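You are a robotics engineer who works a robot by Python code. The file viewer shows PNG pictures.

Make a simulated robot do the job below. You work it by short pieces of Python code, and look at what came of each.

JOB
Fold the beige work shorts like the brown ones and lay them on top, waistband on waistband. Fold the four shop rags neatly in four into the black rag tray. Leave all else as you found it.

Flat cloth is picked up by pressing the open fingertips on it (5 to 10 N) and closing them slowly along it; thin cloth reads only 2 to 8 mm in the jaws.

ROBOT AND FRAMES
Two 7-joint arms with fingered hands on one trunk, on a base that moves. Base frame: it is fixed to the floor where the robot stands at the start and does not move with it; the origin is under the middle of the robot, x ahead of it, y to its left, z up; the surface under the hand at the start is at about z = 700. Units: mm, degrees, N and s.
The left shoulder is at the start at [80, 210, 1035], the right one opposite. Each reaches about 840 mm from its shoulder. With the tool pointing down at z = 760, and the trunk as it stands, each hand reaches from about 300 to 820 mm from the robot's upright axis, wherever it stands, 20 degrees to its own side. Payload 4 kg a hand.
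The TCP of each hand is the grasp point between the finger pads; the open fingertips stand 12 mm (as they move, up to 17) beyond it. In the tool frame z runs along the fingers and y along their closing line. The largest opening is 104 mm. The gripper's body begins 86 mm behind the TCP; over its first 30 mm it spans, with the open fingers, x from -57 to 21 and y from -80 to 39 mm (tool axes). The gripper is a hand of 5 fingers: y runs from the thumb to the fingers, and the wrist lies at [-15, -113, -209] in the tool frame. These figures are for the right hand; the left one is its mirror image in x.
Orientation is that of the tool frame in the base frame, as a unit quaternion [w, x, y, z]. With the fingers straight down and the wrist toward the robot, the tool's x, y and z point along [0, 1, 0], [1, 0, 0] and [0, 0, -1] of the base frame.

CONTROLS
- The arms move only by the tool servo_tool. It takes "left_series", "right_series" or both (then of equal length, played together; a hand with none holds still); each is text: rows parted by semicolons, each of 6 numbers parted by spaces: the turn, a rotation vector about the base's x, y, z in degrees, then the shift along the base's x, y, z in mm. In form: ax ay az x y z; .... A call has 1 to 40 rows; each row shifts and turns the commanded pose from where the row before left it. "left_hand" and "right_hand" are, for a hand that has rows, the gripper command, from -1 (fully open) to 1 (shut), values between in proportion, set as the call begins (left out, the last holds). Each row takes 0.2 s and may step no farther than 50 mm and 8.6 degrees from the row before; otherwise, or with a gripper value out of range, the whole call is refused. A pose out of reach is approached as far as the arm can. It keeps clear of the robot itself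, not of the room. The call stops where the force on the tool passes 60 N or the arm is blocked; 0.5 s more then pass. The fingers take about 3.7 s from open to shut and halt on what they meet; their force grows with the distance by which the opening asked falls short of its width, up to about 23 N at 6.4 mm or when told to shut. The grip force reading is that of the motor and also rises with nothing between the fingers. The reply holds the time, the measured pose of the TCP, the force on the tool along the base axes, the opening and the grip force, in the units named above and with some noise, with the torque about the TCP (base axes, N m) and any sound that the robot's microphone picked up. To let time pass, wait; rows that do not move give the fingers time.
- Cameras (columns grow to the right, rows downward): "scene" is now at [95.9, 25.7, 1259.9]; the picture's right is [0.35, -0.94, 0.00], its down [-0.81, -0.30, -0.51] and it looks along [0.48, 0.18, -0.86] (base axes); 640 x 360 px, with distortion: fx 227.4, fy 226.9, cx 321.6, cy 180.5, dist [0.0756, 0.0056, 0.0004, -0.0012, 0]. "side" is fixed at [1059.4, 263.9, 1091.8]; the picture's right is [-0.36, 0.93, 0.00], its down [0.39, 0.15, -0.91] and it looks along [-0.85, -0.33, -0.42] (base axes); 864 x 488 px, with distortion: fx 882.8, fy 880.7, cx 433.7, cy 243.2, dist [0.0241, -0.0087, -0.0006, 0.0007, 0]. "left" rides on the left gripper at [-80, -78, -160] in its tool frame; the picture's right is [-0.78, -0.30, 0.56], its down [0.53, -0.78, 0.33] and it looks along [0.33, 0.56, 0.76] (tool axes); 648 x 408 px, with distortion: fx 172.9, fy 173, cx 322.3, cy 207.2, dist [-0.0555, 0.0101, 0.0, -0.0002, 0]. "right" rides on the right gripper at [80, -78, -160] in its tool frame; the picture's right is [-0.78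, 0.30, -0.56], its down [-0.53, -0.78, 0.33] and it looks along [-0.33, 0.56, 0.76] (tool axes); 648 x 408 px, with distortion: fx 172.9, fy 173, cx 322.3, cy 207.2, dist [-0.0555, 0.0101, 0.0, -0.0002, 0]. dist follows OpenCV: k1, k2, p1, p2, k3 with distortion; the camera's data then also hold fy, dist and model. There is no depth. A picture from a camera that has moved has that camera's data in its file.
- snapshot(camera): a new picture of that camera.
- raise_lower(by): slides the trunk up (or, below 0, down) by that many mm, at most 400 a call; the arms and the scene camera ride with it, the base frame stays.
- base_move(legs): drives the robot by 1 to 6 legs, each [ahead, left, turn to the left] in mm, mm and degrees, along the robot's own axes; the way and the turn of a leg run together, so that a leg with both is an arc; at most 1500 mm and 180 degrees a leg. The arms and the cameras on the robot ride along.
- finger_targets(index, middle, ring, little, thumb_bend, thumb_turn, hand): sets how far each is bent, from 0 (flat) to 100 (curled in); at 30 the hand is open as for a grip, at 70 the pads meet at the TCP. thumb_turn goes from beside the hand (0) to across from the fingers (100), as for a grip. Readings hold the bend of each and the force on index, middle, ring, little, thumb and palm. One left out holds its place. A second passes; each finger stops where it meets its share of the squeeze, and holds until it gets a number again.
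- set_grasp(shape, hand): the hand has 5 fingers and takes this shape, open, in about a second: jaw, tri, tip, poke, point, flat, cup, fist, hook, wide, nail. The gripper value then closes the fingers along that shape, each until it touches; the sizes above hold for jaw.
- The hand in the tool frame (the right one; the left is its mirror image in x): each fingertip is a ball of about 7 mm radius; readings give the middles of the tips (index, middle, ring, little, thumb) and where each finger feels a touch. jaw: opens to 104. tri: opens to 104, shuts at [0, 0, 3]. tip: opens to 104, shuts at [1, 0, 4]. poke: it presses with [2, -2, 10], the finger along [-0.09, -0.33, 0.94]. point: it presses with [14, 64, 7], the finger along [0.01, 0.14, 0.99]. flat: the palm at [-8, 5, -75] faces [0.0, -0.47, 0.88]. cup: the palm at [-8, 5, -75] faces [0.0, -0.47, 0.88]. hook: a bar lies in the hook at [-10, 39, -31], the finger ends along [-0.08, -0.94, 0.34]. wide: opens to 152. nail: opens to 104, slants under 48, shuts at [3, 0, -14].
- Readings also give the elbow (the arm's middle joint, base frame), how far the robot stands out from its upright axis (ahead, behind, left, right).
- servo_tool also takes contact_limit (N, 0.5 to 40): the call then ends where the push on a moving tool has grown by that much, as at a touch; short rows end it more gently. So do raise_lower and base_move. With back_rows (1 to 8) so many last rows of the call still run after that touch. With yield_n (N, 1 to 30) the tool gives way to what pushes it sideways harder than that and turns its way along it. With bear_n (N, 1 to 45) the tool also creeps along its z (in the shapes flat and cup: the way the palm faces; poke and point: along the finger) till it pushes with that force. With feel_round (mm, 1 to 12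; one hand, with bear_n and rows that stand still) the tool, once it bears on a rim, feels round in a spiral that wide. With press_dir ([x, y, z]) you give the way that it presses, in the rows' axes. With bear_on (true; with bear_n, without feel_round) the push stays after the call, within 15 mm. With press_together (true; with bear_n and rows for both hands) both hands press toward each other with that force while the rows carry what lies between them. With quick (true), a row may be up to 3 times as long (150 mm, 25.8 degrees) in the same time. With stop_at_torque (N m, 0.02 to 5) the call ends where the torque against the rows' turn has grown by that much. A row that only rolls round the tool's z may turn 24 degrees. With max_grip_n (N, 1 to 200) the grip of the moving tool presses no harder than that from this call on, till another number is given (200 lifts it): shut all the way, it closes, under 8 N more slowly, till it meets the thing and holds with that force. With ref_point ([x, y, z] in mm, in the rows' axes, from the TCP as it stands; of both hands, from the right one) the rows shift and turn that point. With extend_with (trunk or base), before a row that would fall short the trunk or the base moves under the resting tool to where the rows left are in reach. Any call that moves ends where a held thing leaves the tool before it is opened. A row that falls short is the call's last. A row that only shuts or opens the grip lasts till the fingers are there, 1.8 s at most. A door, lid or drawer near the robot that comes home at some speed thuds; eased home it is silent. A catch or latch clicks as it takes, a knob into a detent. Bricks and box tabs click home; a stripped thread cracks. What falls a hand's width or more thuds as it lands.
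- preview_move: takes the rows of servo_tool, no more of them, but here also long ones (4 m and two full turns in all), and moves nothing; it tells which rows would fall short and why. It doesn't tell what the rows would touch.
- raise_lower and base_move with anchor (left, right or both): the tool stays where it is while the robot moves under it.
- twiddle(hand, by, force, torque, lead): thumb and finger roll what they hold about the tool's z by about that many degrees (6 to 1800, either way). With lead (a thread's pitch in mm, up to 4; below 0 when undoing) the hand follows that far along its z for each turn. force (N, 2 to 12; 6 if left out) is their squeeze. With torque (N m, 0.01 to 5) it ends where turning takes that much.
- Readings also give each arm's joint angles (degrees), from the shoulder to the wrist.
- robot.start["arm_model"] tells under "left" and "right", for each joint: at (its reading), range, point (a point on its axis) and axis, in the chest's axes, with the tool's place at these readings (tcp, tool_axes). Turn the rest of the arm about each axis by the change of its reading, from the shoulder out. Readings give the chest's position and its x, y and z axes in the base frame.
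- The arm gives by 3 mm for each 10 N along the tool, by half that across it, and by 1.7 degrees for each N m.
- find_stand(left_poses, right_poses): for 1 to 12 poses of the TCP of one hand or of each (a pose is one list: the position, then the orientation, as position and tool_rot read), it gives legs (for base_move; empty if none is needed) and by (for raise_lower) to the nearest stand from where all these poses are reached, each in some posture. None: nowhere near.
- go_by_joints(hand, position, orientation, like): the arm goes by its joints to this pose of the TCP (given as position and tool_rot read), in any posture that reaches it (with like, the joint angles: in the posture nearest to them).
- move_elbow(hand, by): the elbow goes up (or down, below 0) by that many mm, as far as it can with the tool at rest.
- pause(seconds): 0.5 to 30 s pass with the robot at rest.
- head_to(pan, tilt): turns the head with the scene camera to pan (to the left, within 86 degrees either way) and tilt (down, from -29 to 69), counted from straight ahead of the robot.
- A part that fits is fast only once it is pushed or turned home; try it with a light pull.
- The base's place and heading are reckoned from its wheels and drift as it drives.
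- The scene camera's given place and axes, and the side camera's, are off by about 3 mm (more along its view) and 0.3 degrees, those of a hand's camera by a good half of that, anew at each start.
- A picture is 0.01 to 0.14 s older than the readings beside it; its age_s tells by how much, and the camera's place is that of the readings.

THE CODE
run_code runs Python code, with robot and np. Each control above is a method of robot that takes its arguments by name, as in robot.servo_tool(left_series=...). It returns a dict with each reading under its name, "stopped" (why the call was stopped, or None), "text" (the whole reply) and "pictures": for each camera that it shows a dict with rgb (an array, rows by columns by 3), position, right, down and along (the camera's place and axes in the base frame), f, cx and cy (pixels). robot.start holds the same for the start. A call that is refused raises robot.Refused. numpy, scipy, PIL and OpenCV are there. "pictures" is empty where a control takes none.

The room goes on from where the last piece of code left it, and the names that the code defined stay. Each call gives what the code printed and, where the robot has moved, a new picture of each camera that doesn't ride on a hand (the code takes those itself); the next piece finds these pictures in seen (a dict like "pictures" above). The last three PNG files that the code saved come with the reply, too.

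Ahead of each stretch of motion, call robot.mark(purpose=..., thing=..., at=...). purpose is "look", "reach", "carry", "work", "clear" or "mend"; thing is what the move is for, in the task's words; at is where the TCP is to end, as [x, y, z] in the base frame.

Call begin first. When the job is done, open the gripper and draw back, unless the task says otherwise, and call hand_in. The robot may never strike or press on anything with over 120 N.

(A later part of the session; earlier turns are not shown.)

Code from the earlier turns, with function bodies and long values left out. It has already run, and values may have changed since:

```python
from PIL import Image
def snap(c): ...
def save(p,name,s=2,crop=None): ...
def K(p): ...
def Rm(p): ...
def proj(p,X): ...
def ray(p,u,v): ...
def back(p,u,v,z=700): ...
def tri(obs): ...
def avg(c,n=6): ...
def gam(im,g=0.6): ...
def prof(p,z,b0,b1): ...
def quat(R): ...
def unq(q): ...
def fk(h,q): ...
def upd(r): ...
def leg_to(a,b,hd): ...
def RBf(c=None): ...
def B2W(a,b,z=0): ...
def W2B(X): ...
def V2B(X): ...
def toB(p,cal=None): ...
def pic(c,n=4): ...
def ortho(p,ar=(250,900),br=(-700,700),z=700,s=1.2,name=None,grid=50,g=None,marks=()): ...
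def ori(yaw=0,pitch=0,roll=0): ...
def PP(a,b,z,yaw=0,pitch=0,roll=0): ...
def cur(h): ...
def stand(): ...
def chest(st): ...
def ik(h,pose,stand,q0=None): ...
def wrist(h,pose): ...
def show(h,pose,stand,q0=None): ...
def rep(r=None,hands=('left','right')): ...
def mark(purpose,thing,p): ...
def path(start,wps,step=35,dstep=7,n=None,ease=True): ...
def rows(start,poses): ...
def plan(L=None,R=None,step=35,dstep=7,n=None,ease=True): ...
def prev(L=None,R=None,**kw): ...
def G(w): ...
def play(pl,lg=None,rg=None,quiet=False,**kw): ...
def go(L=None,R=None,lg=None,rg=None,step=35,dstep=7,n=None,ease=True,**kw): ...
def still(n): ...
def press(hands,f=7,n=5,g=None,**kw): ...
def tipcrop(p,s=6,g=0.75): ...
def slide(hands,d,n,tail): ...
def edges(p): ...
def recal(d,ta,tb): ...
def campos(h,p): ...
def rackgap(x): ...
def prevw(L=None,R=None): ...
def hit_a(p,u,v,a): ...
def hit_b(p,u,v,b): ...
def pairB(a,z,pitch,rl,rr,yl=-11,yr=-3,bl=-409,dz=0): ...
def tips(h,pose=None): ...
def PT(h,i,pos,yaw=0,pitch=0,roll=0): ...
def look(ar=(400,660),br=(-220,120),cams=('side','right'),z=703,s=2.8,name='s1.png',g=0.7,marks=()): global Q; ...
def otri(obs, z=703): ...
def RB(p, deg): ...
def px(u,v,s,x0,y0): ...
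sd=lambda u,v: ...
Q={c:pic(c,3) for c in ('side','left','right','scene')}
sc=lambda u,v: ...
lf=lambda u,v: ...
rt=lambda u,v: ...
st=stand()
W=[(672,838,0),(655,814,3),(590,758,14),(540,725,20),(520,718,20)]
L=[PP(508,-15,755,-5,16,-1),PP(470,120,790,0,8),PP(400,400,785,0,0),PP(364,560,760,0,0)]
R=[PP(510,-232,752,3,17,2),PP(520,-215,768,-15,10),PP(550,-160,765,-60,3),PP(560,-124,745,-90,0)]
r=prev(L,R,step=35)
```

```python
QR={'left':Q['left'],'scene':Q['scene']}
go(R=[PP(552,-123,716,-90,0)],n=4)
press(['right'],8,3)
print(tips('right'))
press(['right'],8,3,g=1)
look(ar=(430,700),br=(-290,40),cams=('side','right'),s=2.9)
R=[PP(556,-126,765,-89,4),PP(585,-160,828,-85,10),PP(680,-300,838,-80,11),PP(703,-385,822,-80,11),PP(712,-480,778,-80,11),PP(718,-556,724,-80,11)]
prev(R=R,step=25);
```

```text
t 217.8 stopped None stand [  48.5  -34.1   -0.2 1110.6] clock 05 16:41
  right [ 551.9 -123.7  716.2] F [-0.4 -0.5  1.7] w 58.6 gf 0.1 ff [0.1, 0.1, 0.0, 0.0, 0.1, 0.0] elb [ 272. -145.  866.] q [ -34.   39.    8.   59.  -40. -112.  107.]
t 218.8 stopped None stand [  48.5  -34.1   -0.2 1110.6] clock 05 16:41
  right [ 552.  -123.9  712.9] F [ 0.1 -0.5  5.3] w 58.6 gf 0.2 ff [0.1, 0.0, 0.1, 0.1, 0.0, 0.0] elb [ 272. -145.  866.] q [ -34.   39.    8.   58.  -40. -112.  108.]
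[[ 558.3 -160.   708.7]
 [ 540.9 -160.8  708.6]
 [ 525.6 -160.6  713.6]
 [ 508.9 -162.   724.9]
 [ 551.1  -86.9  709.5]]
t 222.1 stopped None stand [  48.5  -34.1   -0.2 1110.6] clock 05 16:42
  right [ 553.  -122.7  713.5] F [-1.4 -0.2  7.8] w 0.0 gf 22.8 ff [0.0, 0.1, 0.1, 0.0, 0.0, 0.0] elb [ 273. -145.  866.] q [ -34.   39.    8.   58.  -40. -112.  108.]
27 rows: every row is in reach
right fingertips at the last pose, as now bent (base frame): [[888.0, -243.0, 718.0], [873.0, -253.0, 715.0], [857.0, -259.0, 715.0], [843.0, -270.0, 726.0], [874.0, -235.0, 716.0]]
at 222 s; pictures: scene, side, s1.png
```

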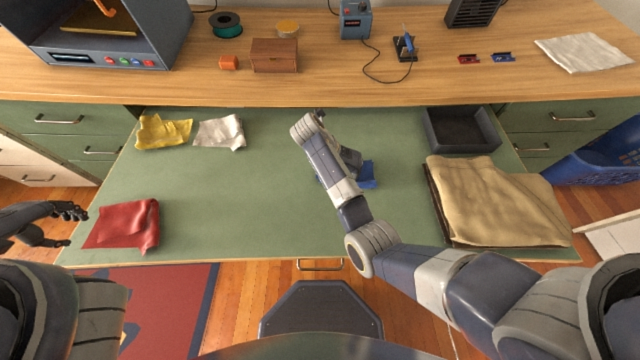

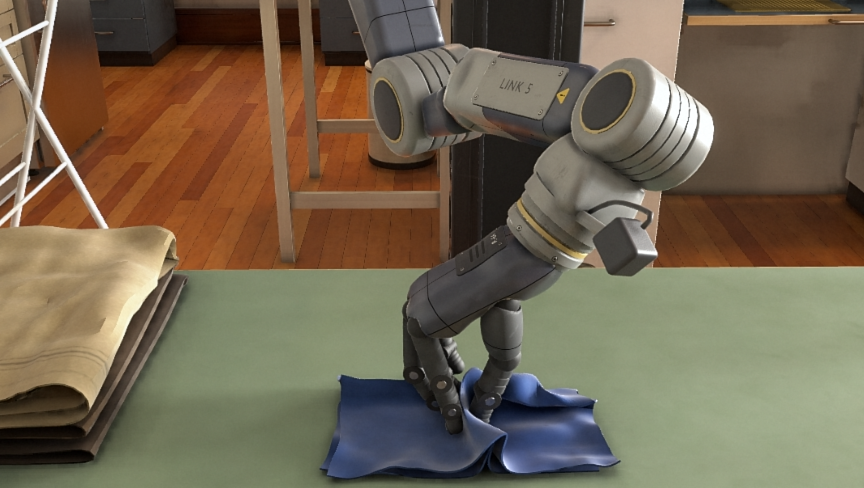

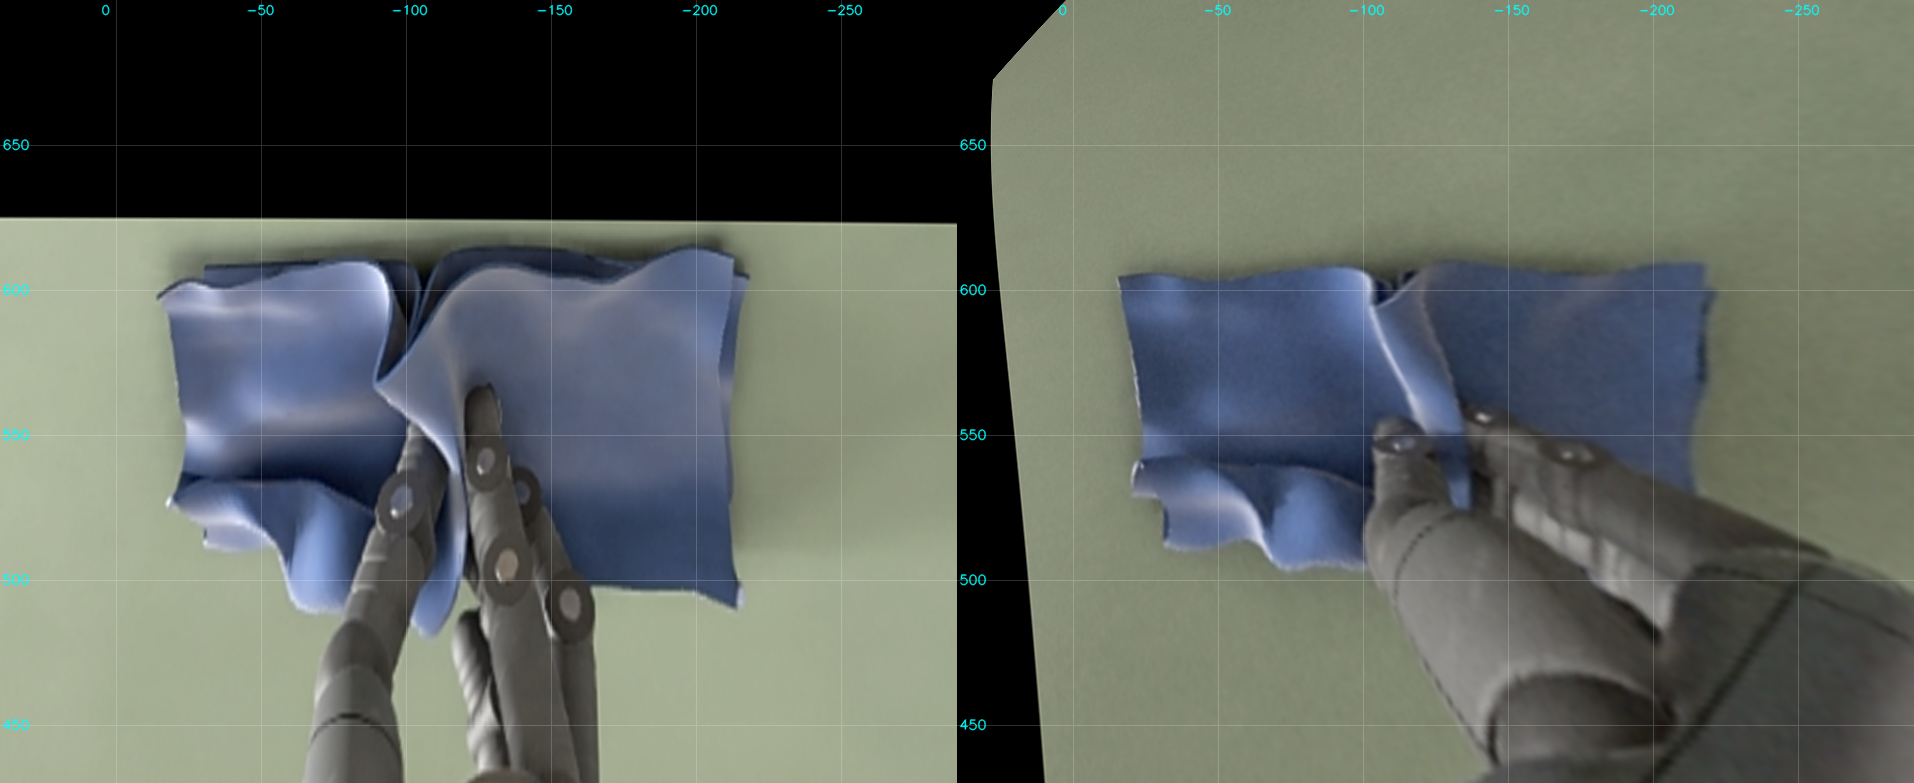

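```python
mark('carry','blue rag: fold in four and carry to the tray',(718,-556,724))
go(R=[PP(556,-126,765,-89,4),PP(585,-160,828,-85,10),PP(610,-198,838,-84,11)],step=20)
Q={c:pic(c,2) for c in ('side','right','scene')}
save(gam(Q['side']['rgb'],0.7),'s1.png',s=4,crop=(180,220,520,488))
save(gam(Q['right']['rgb'],0.7),'s2.png',s=5,crop=(200,130,440,330))
```

```text
t 224.9 stopped None stand [  48.5  -34.1   -0.2 1110.8] clock 05 16:42
  right [ 609.4 -198.8  835.1] F [-2.   1.8  0.4] w 0.0 gf 23.1 ff [0.0, 0.0, 0.0, 0.1, 0.0, 0.0] elb [ 285. -127.  883.] q [ -35.   44.   23.   76.  -58. -105.   83.]
at 225 s; pictures: scene, side, s1.png, s2.png
```

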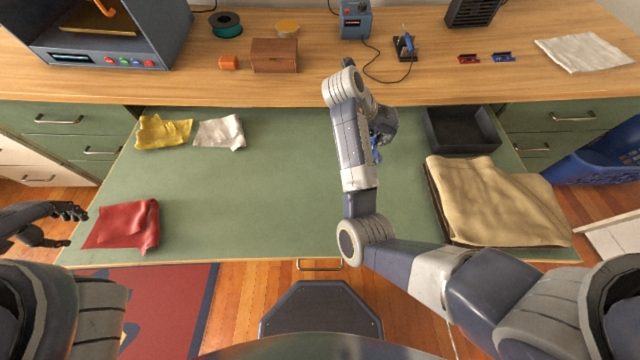

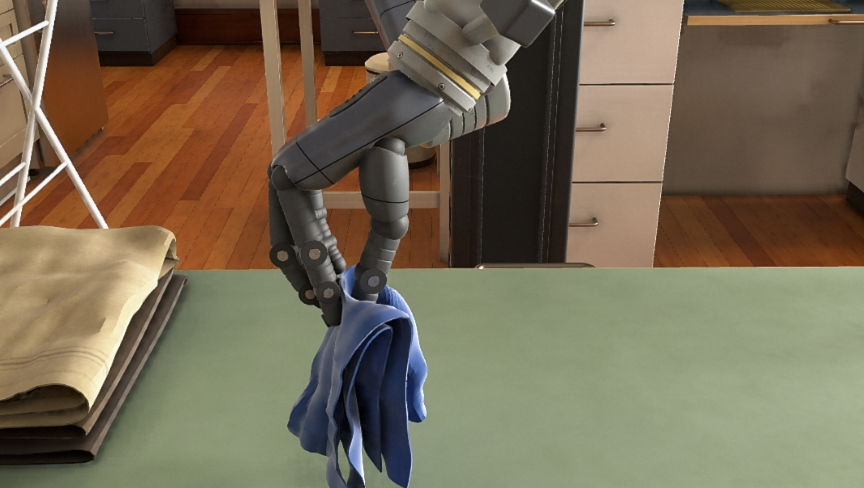

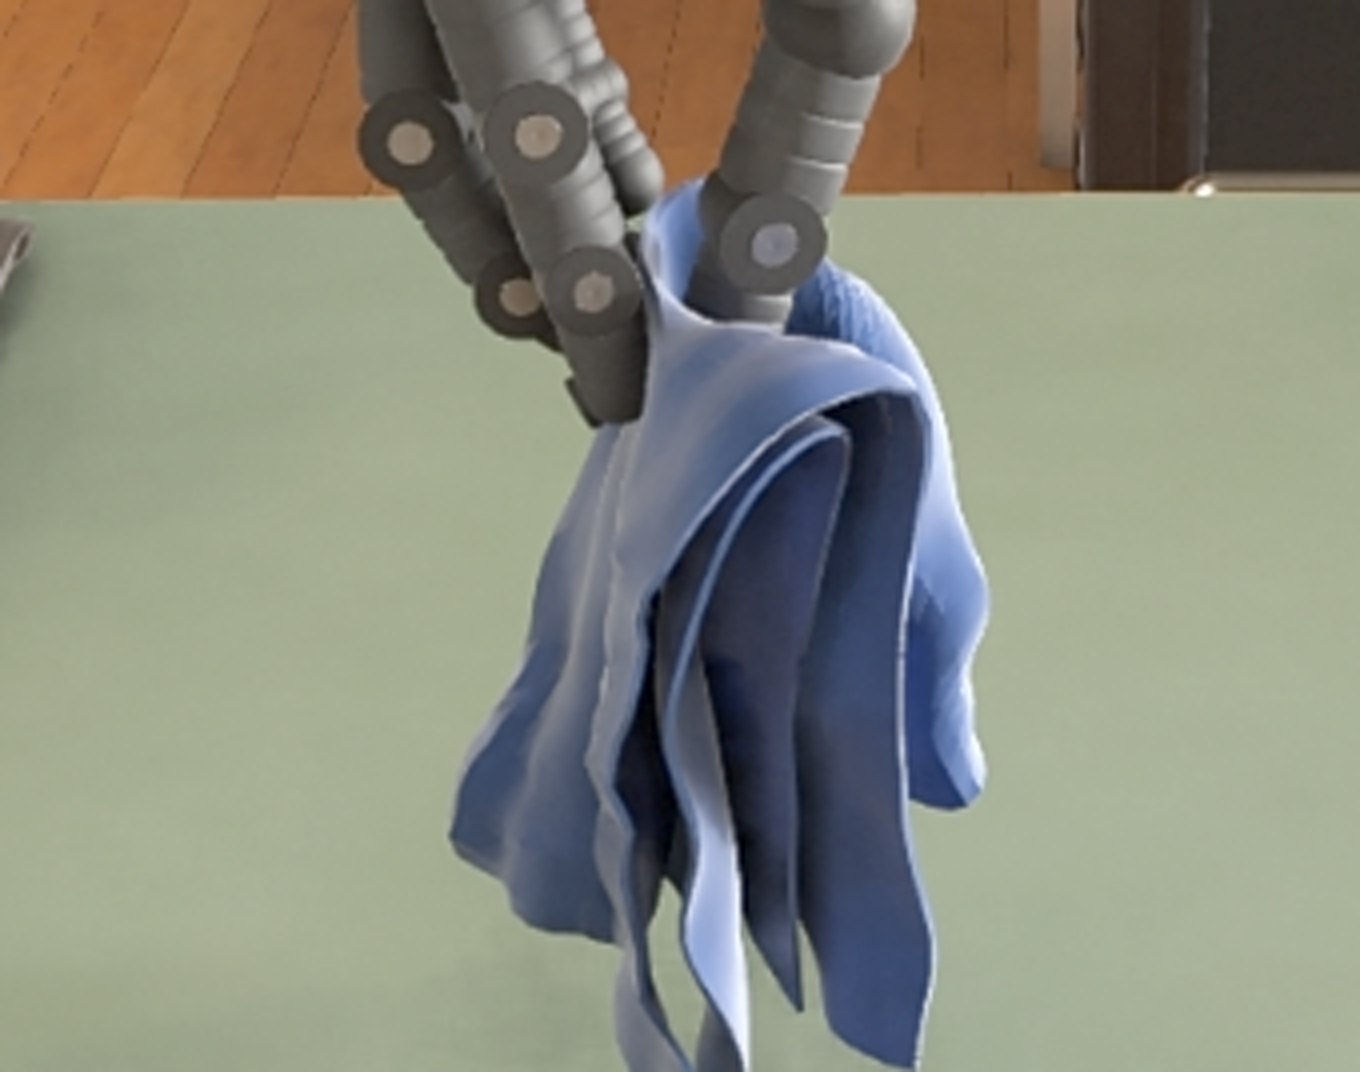

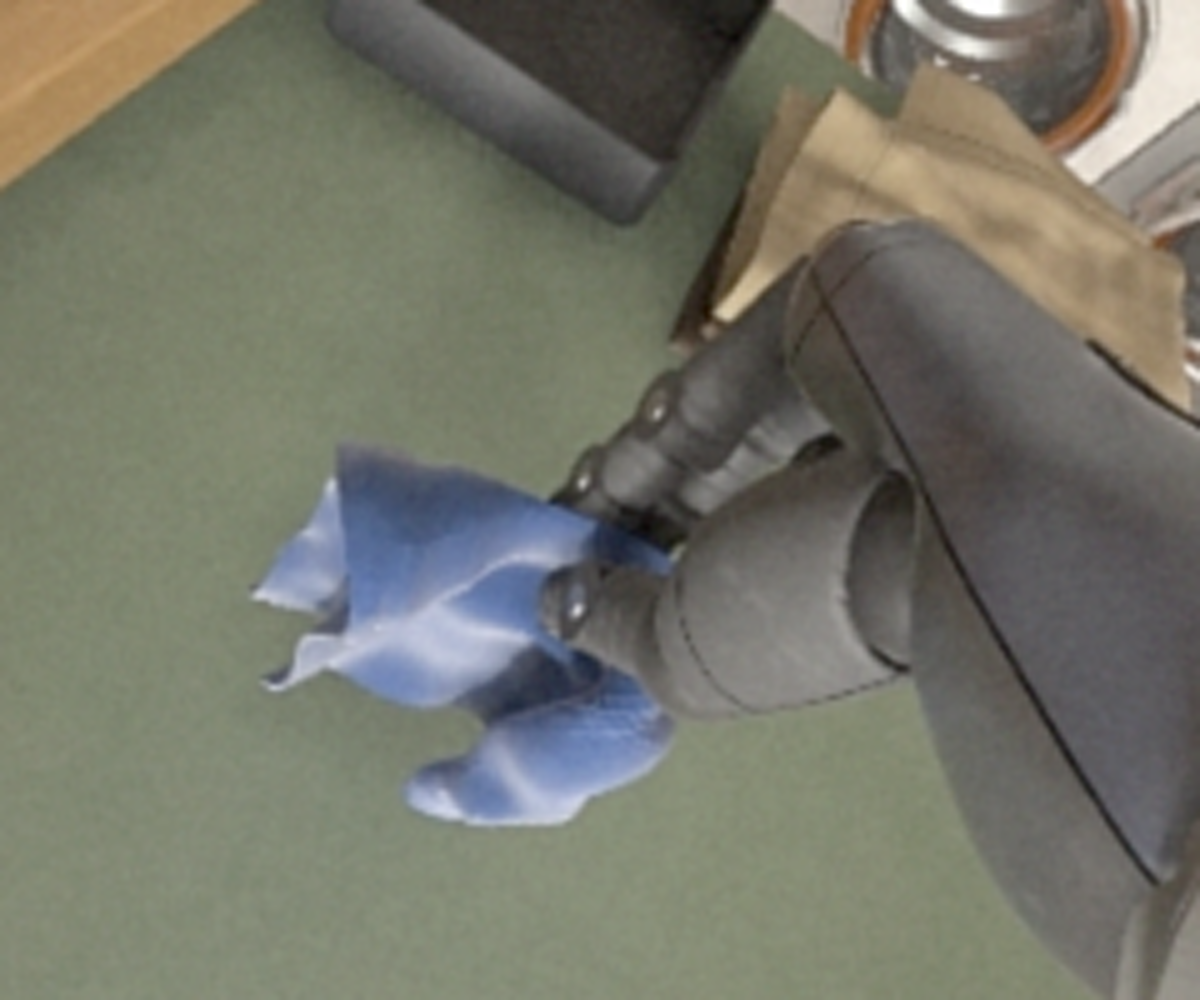

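```python
go(R=[PP(660,-270,840,-81,11),PP(698,-345,832,-80,11)],step=25)
Q={c:pic(c,3) for c in ('right','scene')}
Image.fromarray(np.hstack([ortho(Q[c],ar=(580,860),br=(-680,-340),z=749,s=2.8,g=0.55) for c in ('scene','right')])).save('s1.png')
save(gam(Q['right']['rgb'],0.6),'s2.png',s=4,crop=(150,60,480,330))
```

```text
t 228.4 stopped None stand [  48.5  -34.1   -0.2 1110.8] clock 05 16:43
  right [ 698.3 -345.6  831.6] F [-3.7  0.7  0.7] w 0.0 gf 23.3 ff [0.0, 0.1, 0.0, 0.1, 0.0, 0.0] elb [ 351. -186.  917.] q [-13.  53.  25.  60. -53. -86.  70.]
at 228 s; pictures: scene, side, s1.png, s2.png
```

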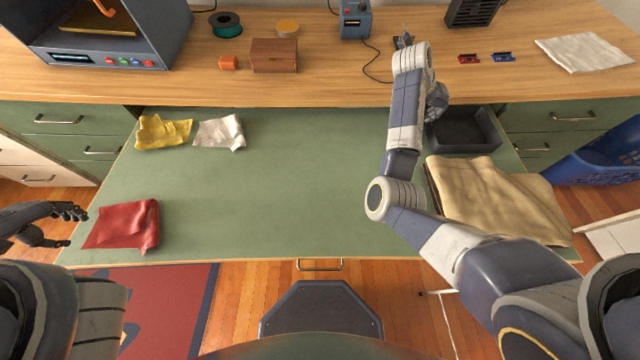

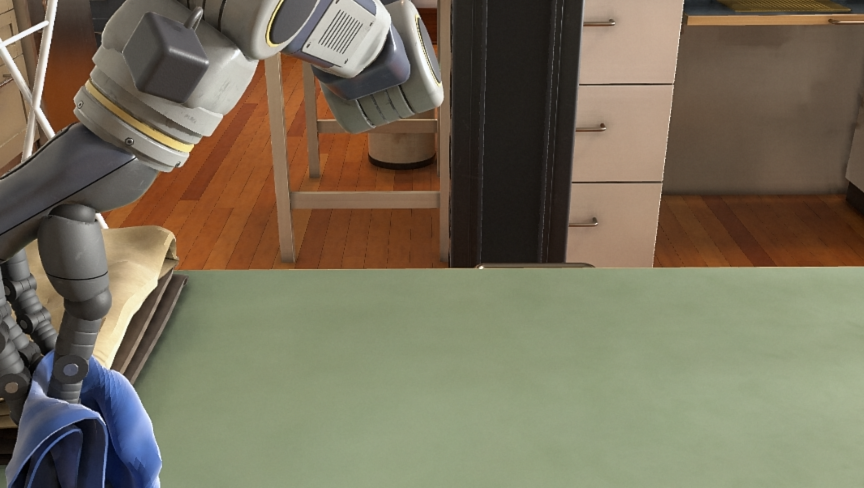

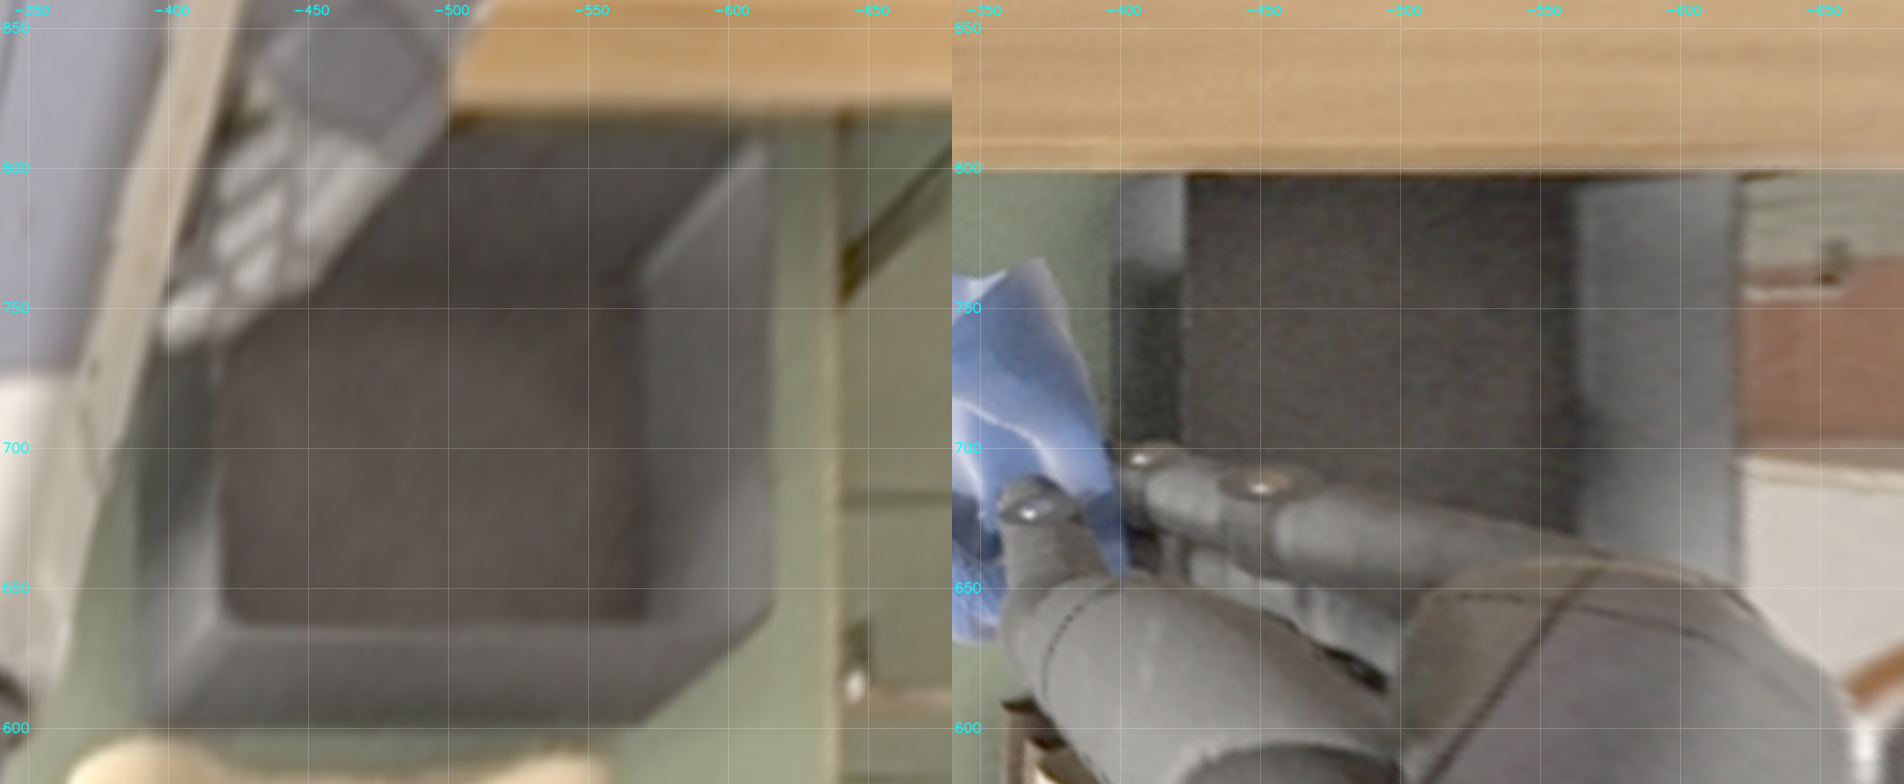

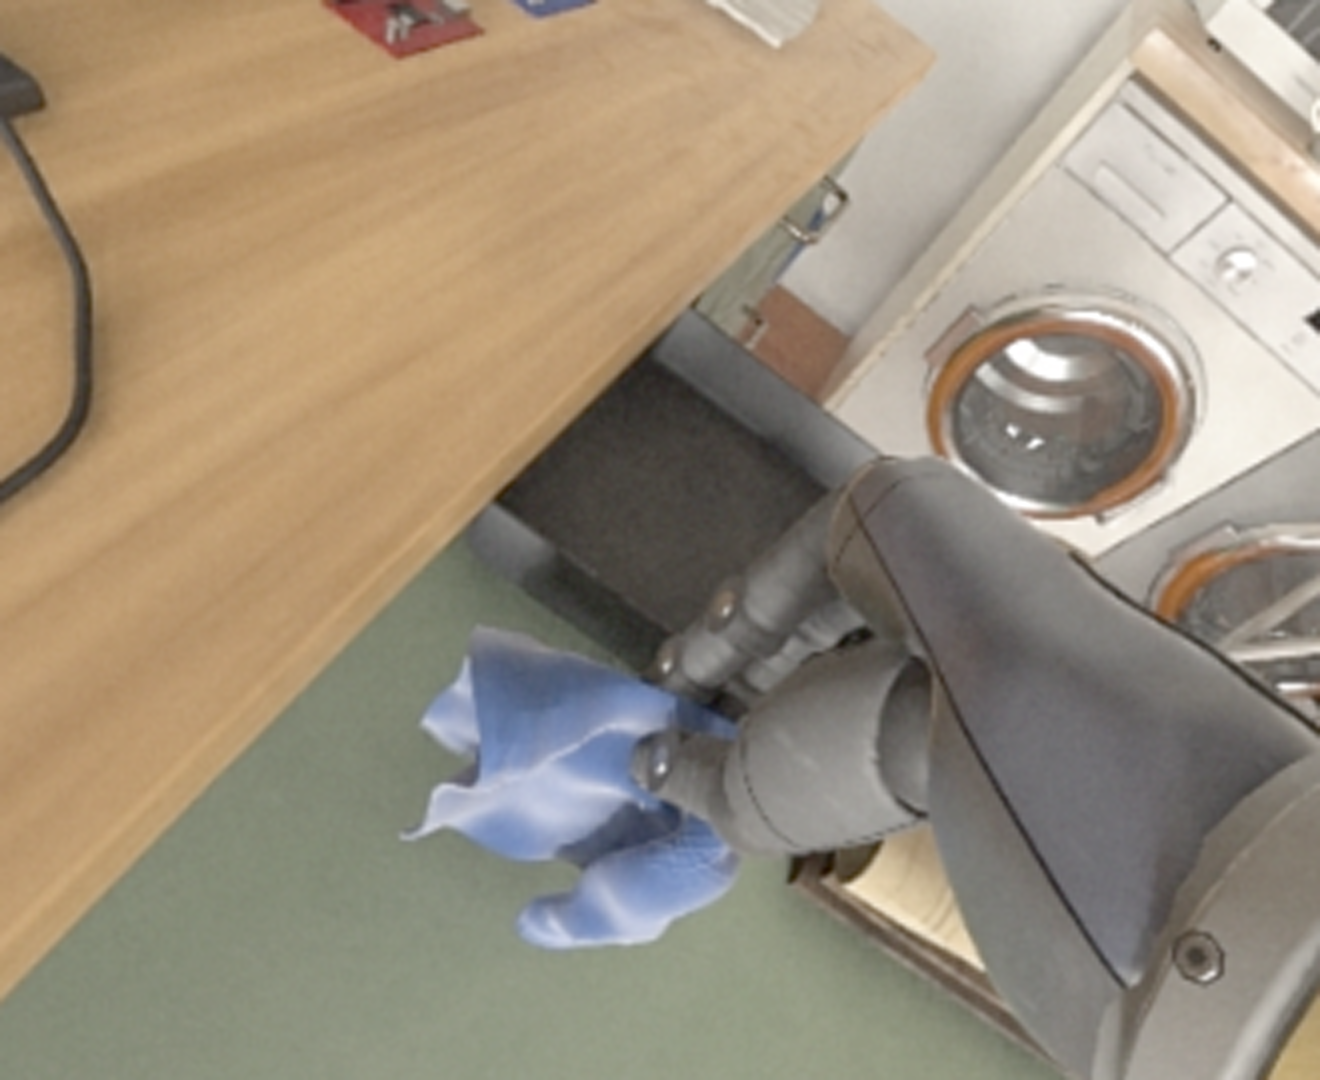

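```python
R=[PP(704,-405,812,-80,11),PP(710,-480,778,-80,11),PP(715,-530,746,-80,11),PP(716,-563,724,-80,11)]
r=prev(R=R,step=15)
if 'every row' in r['text']:
    go(R=R,step=15)
    Q={c:pic(c,3) for c in ('right','scene')}
    Image.fromarray(np.hstack([ortho(Q[c],ar=(600,860),br=(-660,-380),z=712,s=3.3,g=0.6) for c in ('scene','right')])).save('s1.png')
    save(gam(Q['right']['rgb'],0.6),'s2.png',s=4,crop=(150,90,480,360))
```

```text
19 rows: every row is in reach
right fingertips at the last pose, as now bent (base frame): [[889.0, -249.0, 722.0], [874.0, -259.0, 718.0], [858.0, -266.0, 718.0], [844.0, -276.0, 729.0], [875.0, -240.0, 720.0]]
t 234.6 stopped None stand [  48.5  -34.1   -0.2 1110.8] clock 05 16:44
  right [ 715.4 -563.2  724.5] F [-1.7 -0.3  2. ] w 0.0 gf 23.3 ff [0.0, 0.1, 0.0, 0.1, 0.1, 0.1] elb [ 374. -316.  952.] q [ 18.  62.  24.  21. -52. -53.  70.]
at 235 s; pictures: scene, side, s1.png, s2.png
```

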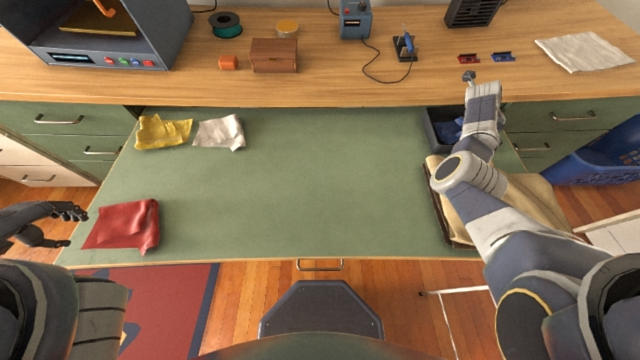

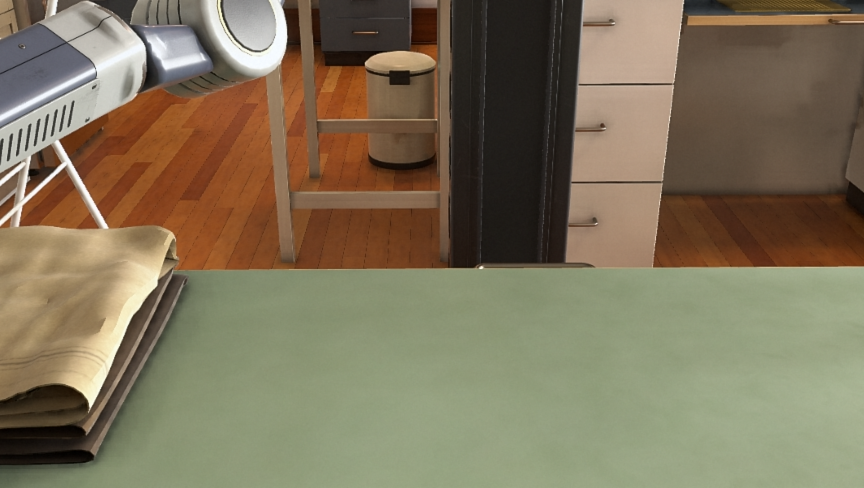

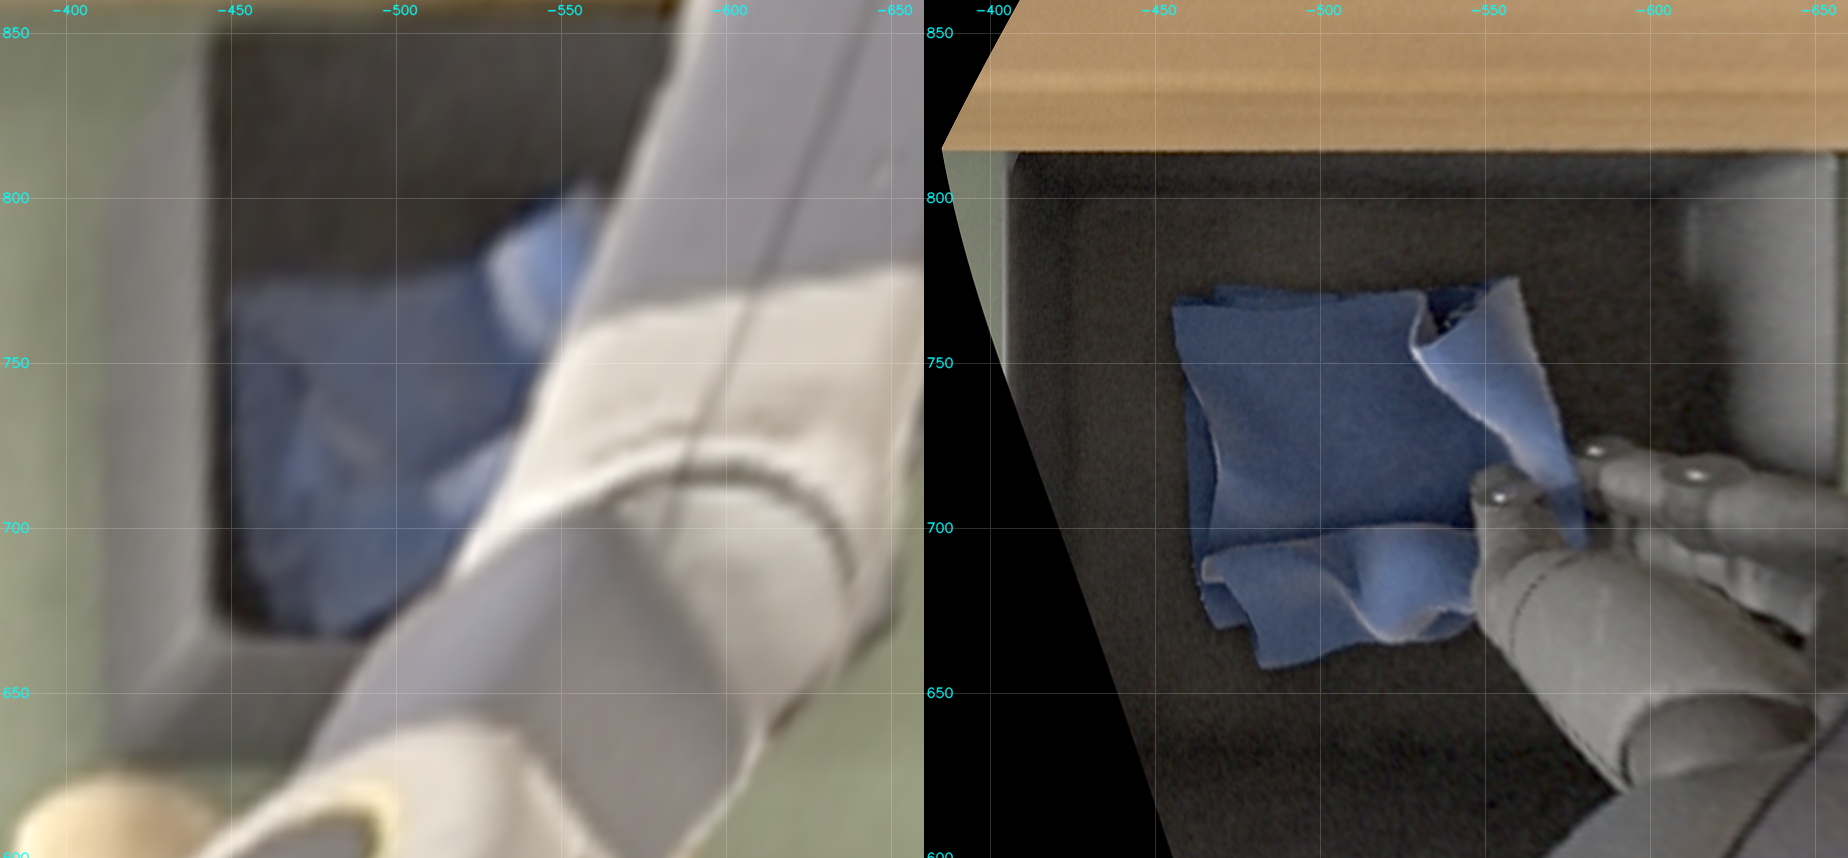

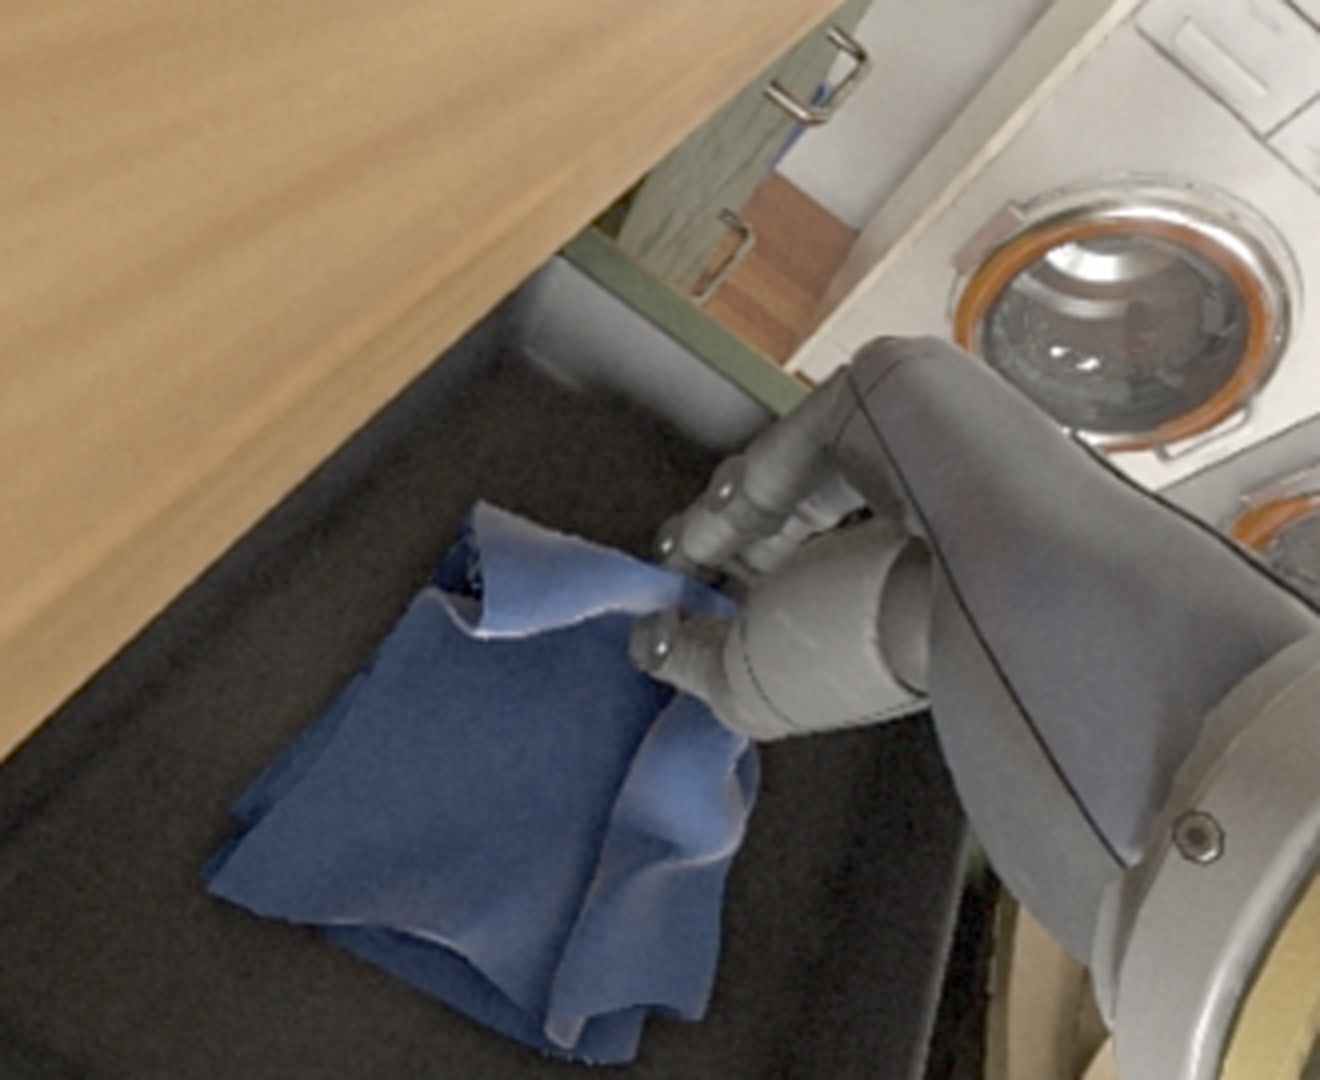

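```python
mark('clear','blue rag: let go in the tray',(705,-560,790))
go(R=[PP(718,-573,726,-80,11)],rg=G(22),n=5,ease=False,quiet=True)
go(R=[PP(718,-580,738,-80,11),PP(717,-588,756,-80,11),PP(708,-575,785,-80,11),PP(695,-545,795,-80,11)],step=12)
Q={c:pic(c,3) for c in ('right','scene')}
Image.fromarray(np.hstack([ortho(Q[c],ar=(600,860),br=(-660,-380),z=712,s=3.3,g=0.6) for c in ('scene','right')])).save('s1.png')
save(gam(Q['right']['rgb'],0.6),'s2.png',s=4,crop=(150,90,480,360))
```

```text
t 238.5 stopped None stand [  48.5  -34.1   -0.2 1110.7] clock 05 16:44
  right [ 694.9 -544.3  795.9] F [ 0.5 -1.5  1.6] w 23.6 gf 0.0 ff [0.1, 0.0, 0.1, 0.1, 0.1, 0.0] elb [ 370. -278.  934.] q [ 10.  57.  29.  45. -49. -66.  56.]
at 238 s; pictures: scene, side, s1.png, s2.png
```

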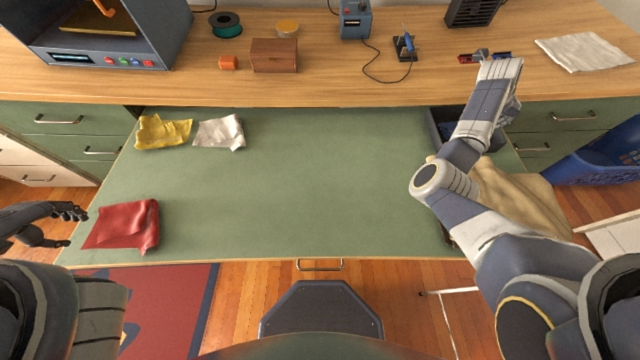

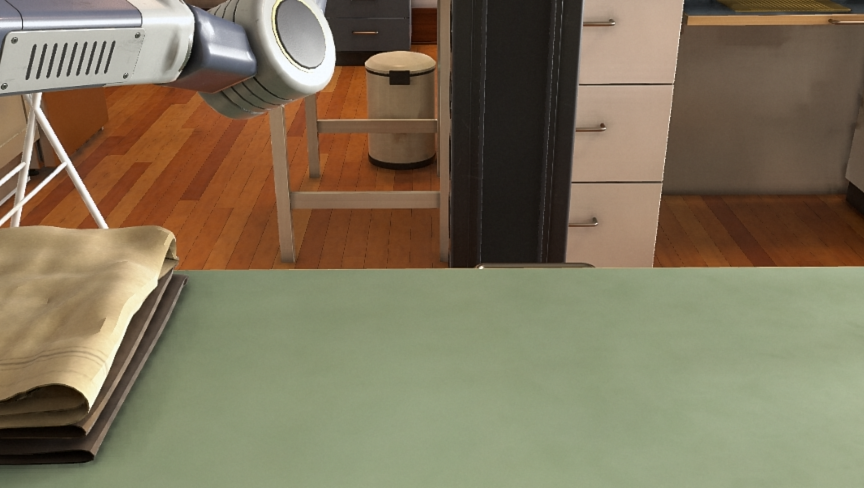

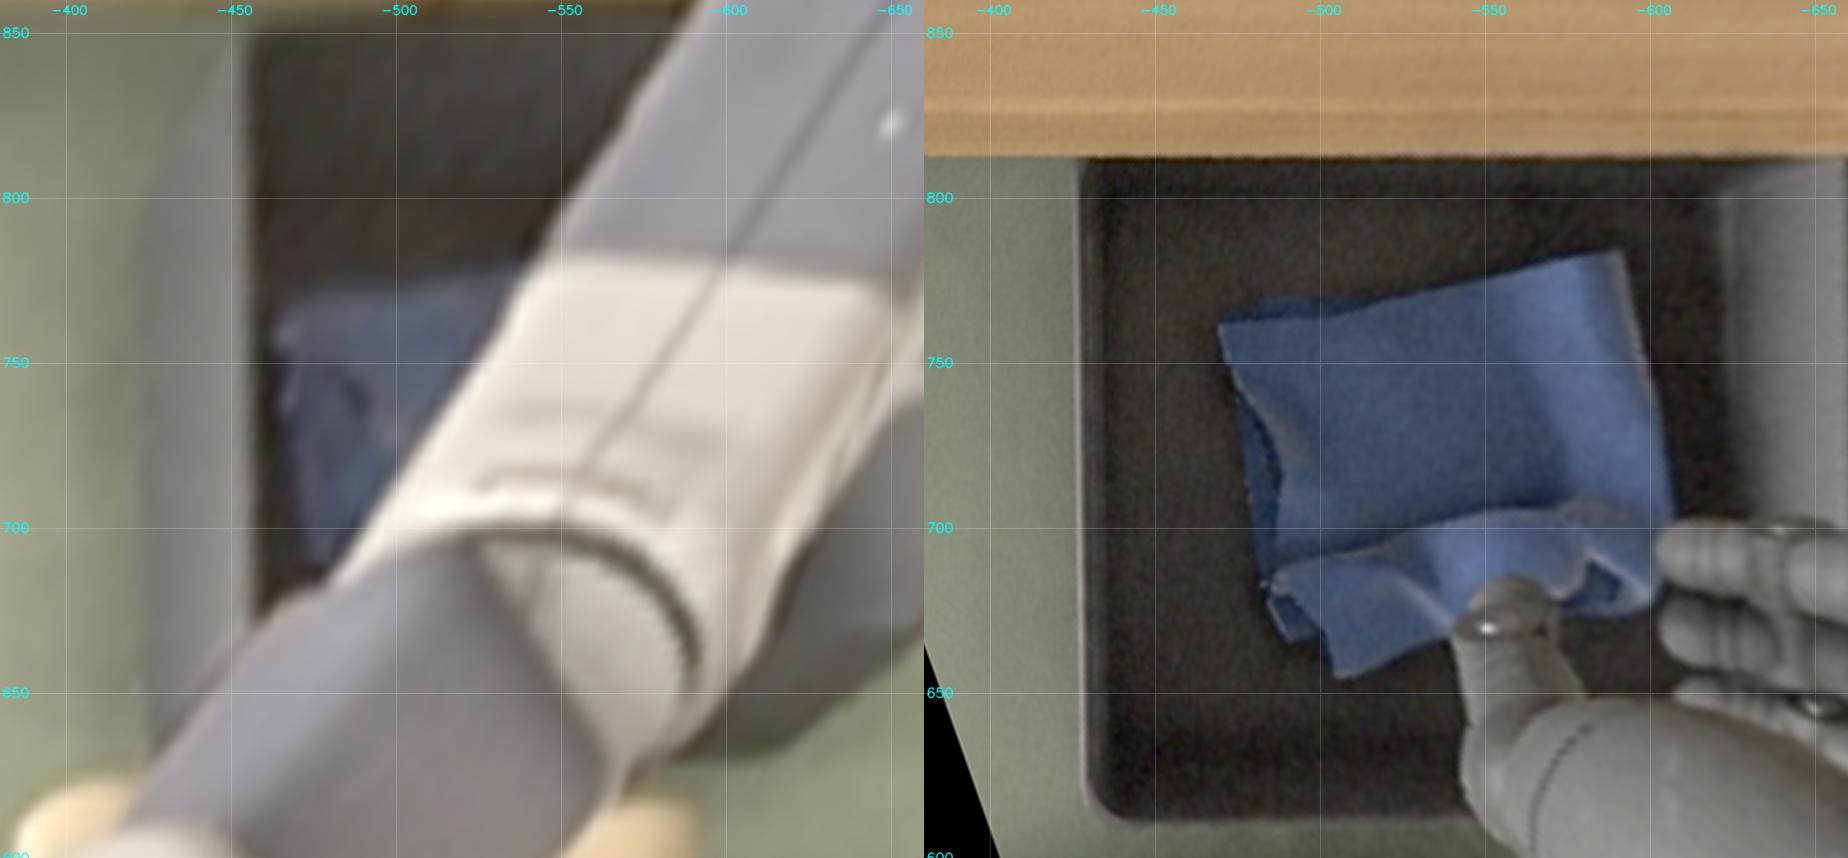

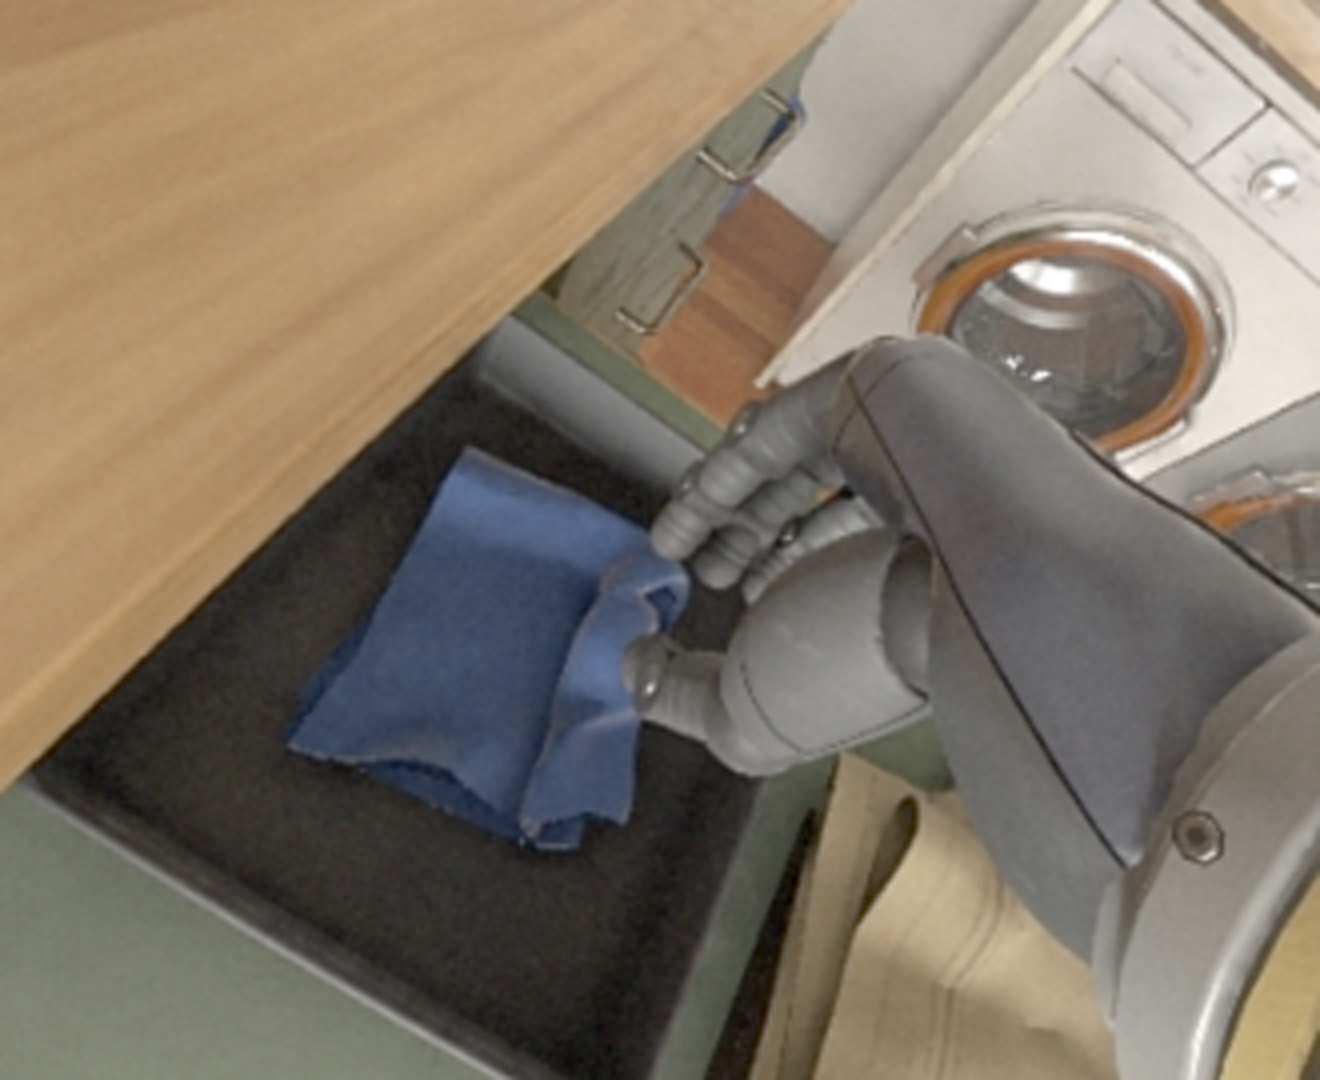

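```python
print('C3',otri([(QR['scene'],(303,427-5)),(QR['left'],(308,420))]),'C1',otri([(QR['scene'],(341,550-5)),(QR['left'],(347,545))]))
L=[PP(367,570,730,10,0,3)]
R=[PP(660,-450,830,-60,12),PP(570,-260,850,-20,10),PP(520,-170,850,0,10,10)]
r=prev(L,R,step=35)
r2=prevw(L=[PP(367,570,713,10,0,3),PP(372,560,800,10,0,3),PP(390,500,920,5,10,0),PP(450,300,1005,0,25,0),PP(520,110,1010,0,35,0)])
if 'every row' in r['text']:
    mark('reach','red rag: bare near left corner',(367,570,713))
    go(L=L,R=R,lg=G(40),rg=G(50),step=35)
    Q={c:pic(c,3) for c in ('left','scene')}
    ortho(Q['left'],ar=(290,480),br=(400,640),z=702,s=5,g=0.7,name='s1.png',grid=10 and 25)
    ortho(Q['scene'],ar=(600,860),br=(-680,-380),z=712,s=3.3,g=0.6,name='s2.png')
    print(tips('left'))
```

```text
C3 (array([305.3, 420.9, 704.5]), array([2.6, 2.6])) C1 (array([343.7, 544.5, 704.2]), array([2.9, 2.9]))
14 rows: every row is in reach
left fingertips at the last pose, as now bent (base frame): [[159.0, 676.0, 726.0], [149.0, 690.0, 727.0], [141.0, 704.0, 731.0], [136.0, 717.0, 744.0], [105.0, 650.0, 726.0]]
right fingertips at the last pose, as now bent (base frame): [[566.0, 51.0, 850.0], [572.0, 36.0, 847.0], [578.0, 20.0, 847.0], [586.0, 4.0, 857.0], [534.0, 33.0, 843.0]]
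left hand would fall short: row 2, 3, 4, 5 (row 2: the arm would meet the robot's body; short by 8.0 mm and 0.0 degrees; another posture of the arm reaches the last pose; with extend_with the robot looks for a place from which the rows are in reach)
t 241.8 stopped None stand [  48.5  -34.1   -0.2 1110.9] clock 05 16:46
  left [367.4 569.7 729.5] F [0.  0.6 0.9] w 41.5 gf 0.0 ff [0.0, 0.0, 0.0, 0.1, 0.1, 0.0] elb [  45.  462. 1137.] q [ 104.   92. -132.   80.  137.  -16.  -51.]
  right [ 519.7 -170.4  850.1] F [-0.5 -1.5  1.2] w 49.0 gf 0.1 ff [0.0, 0.0, 0.1, 0.0, 0.1, 0.1] elb [ 165. -224.  813.] q [-23.  12.  18. 122.   1. -85.   8.]
[[395.1 568.8 725.1]
 [391.7 586.  726.6]
 [389.7 600.8 731. ]
 [389.9 616.  743.2]
 [339.7 564.5 726.6]]
at 242 s; pictures: scene, side, s1.png, s2.png
```

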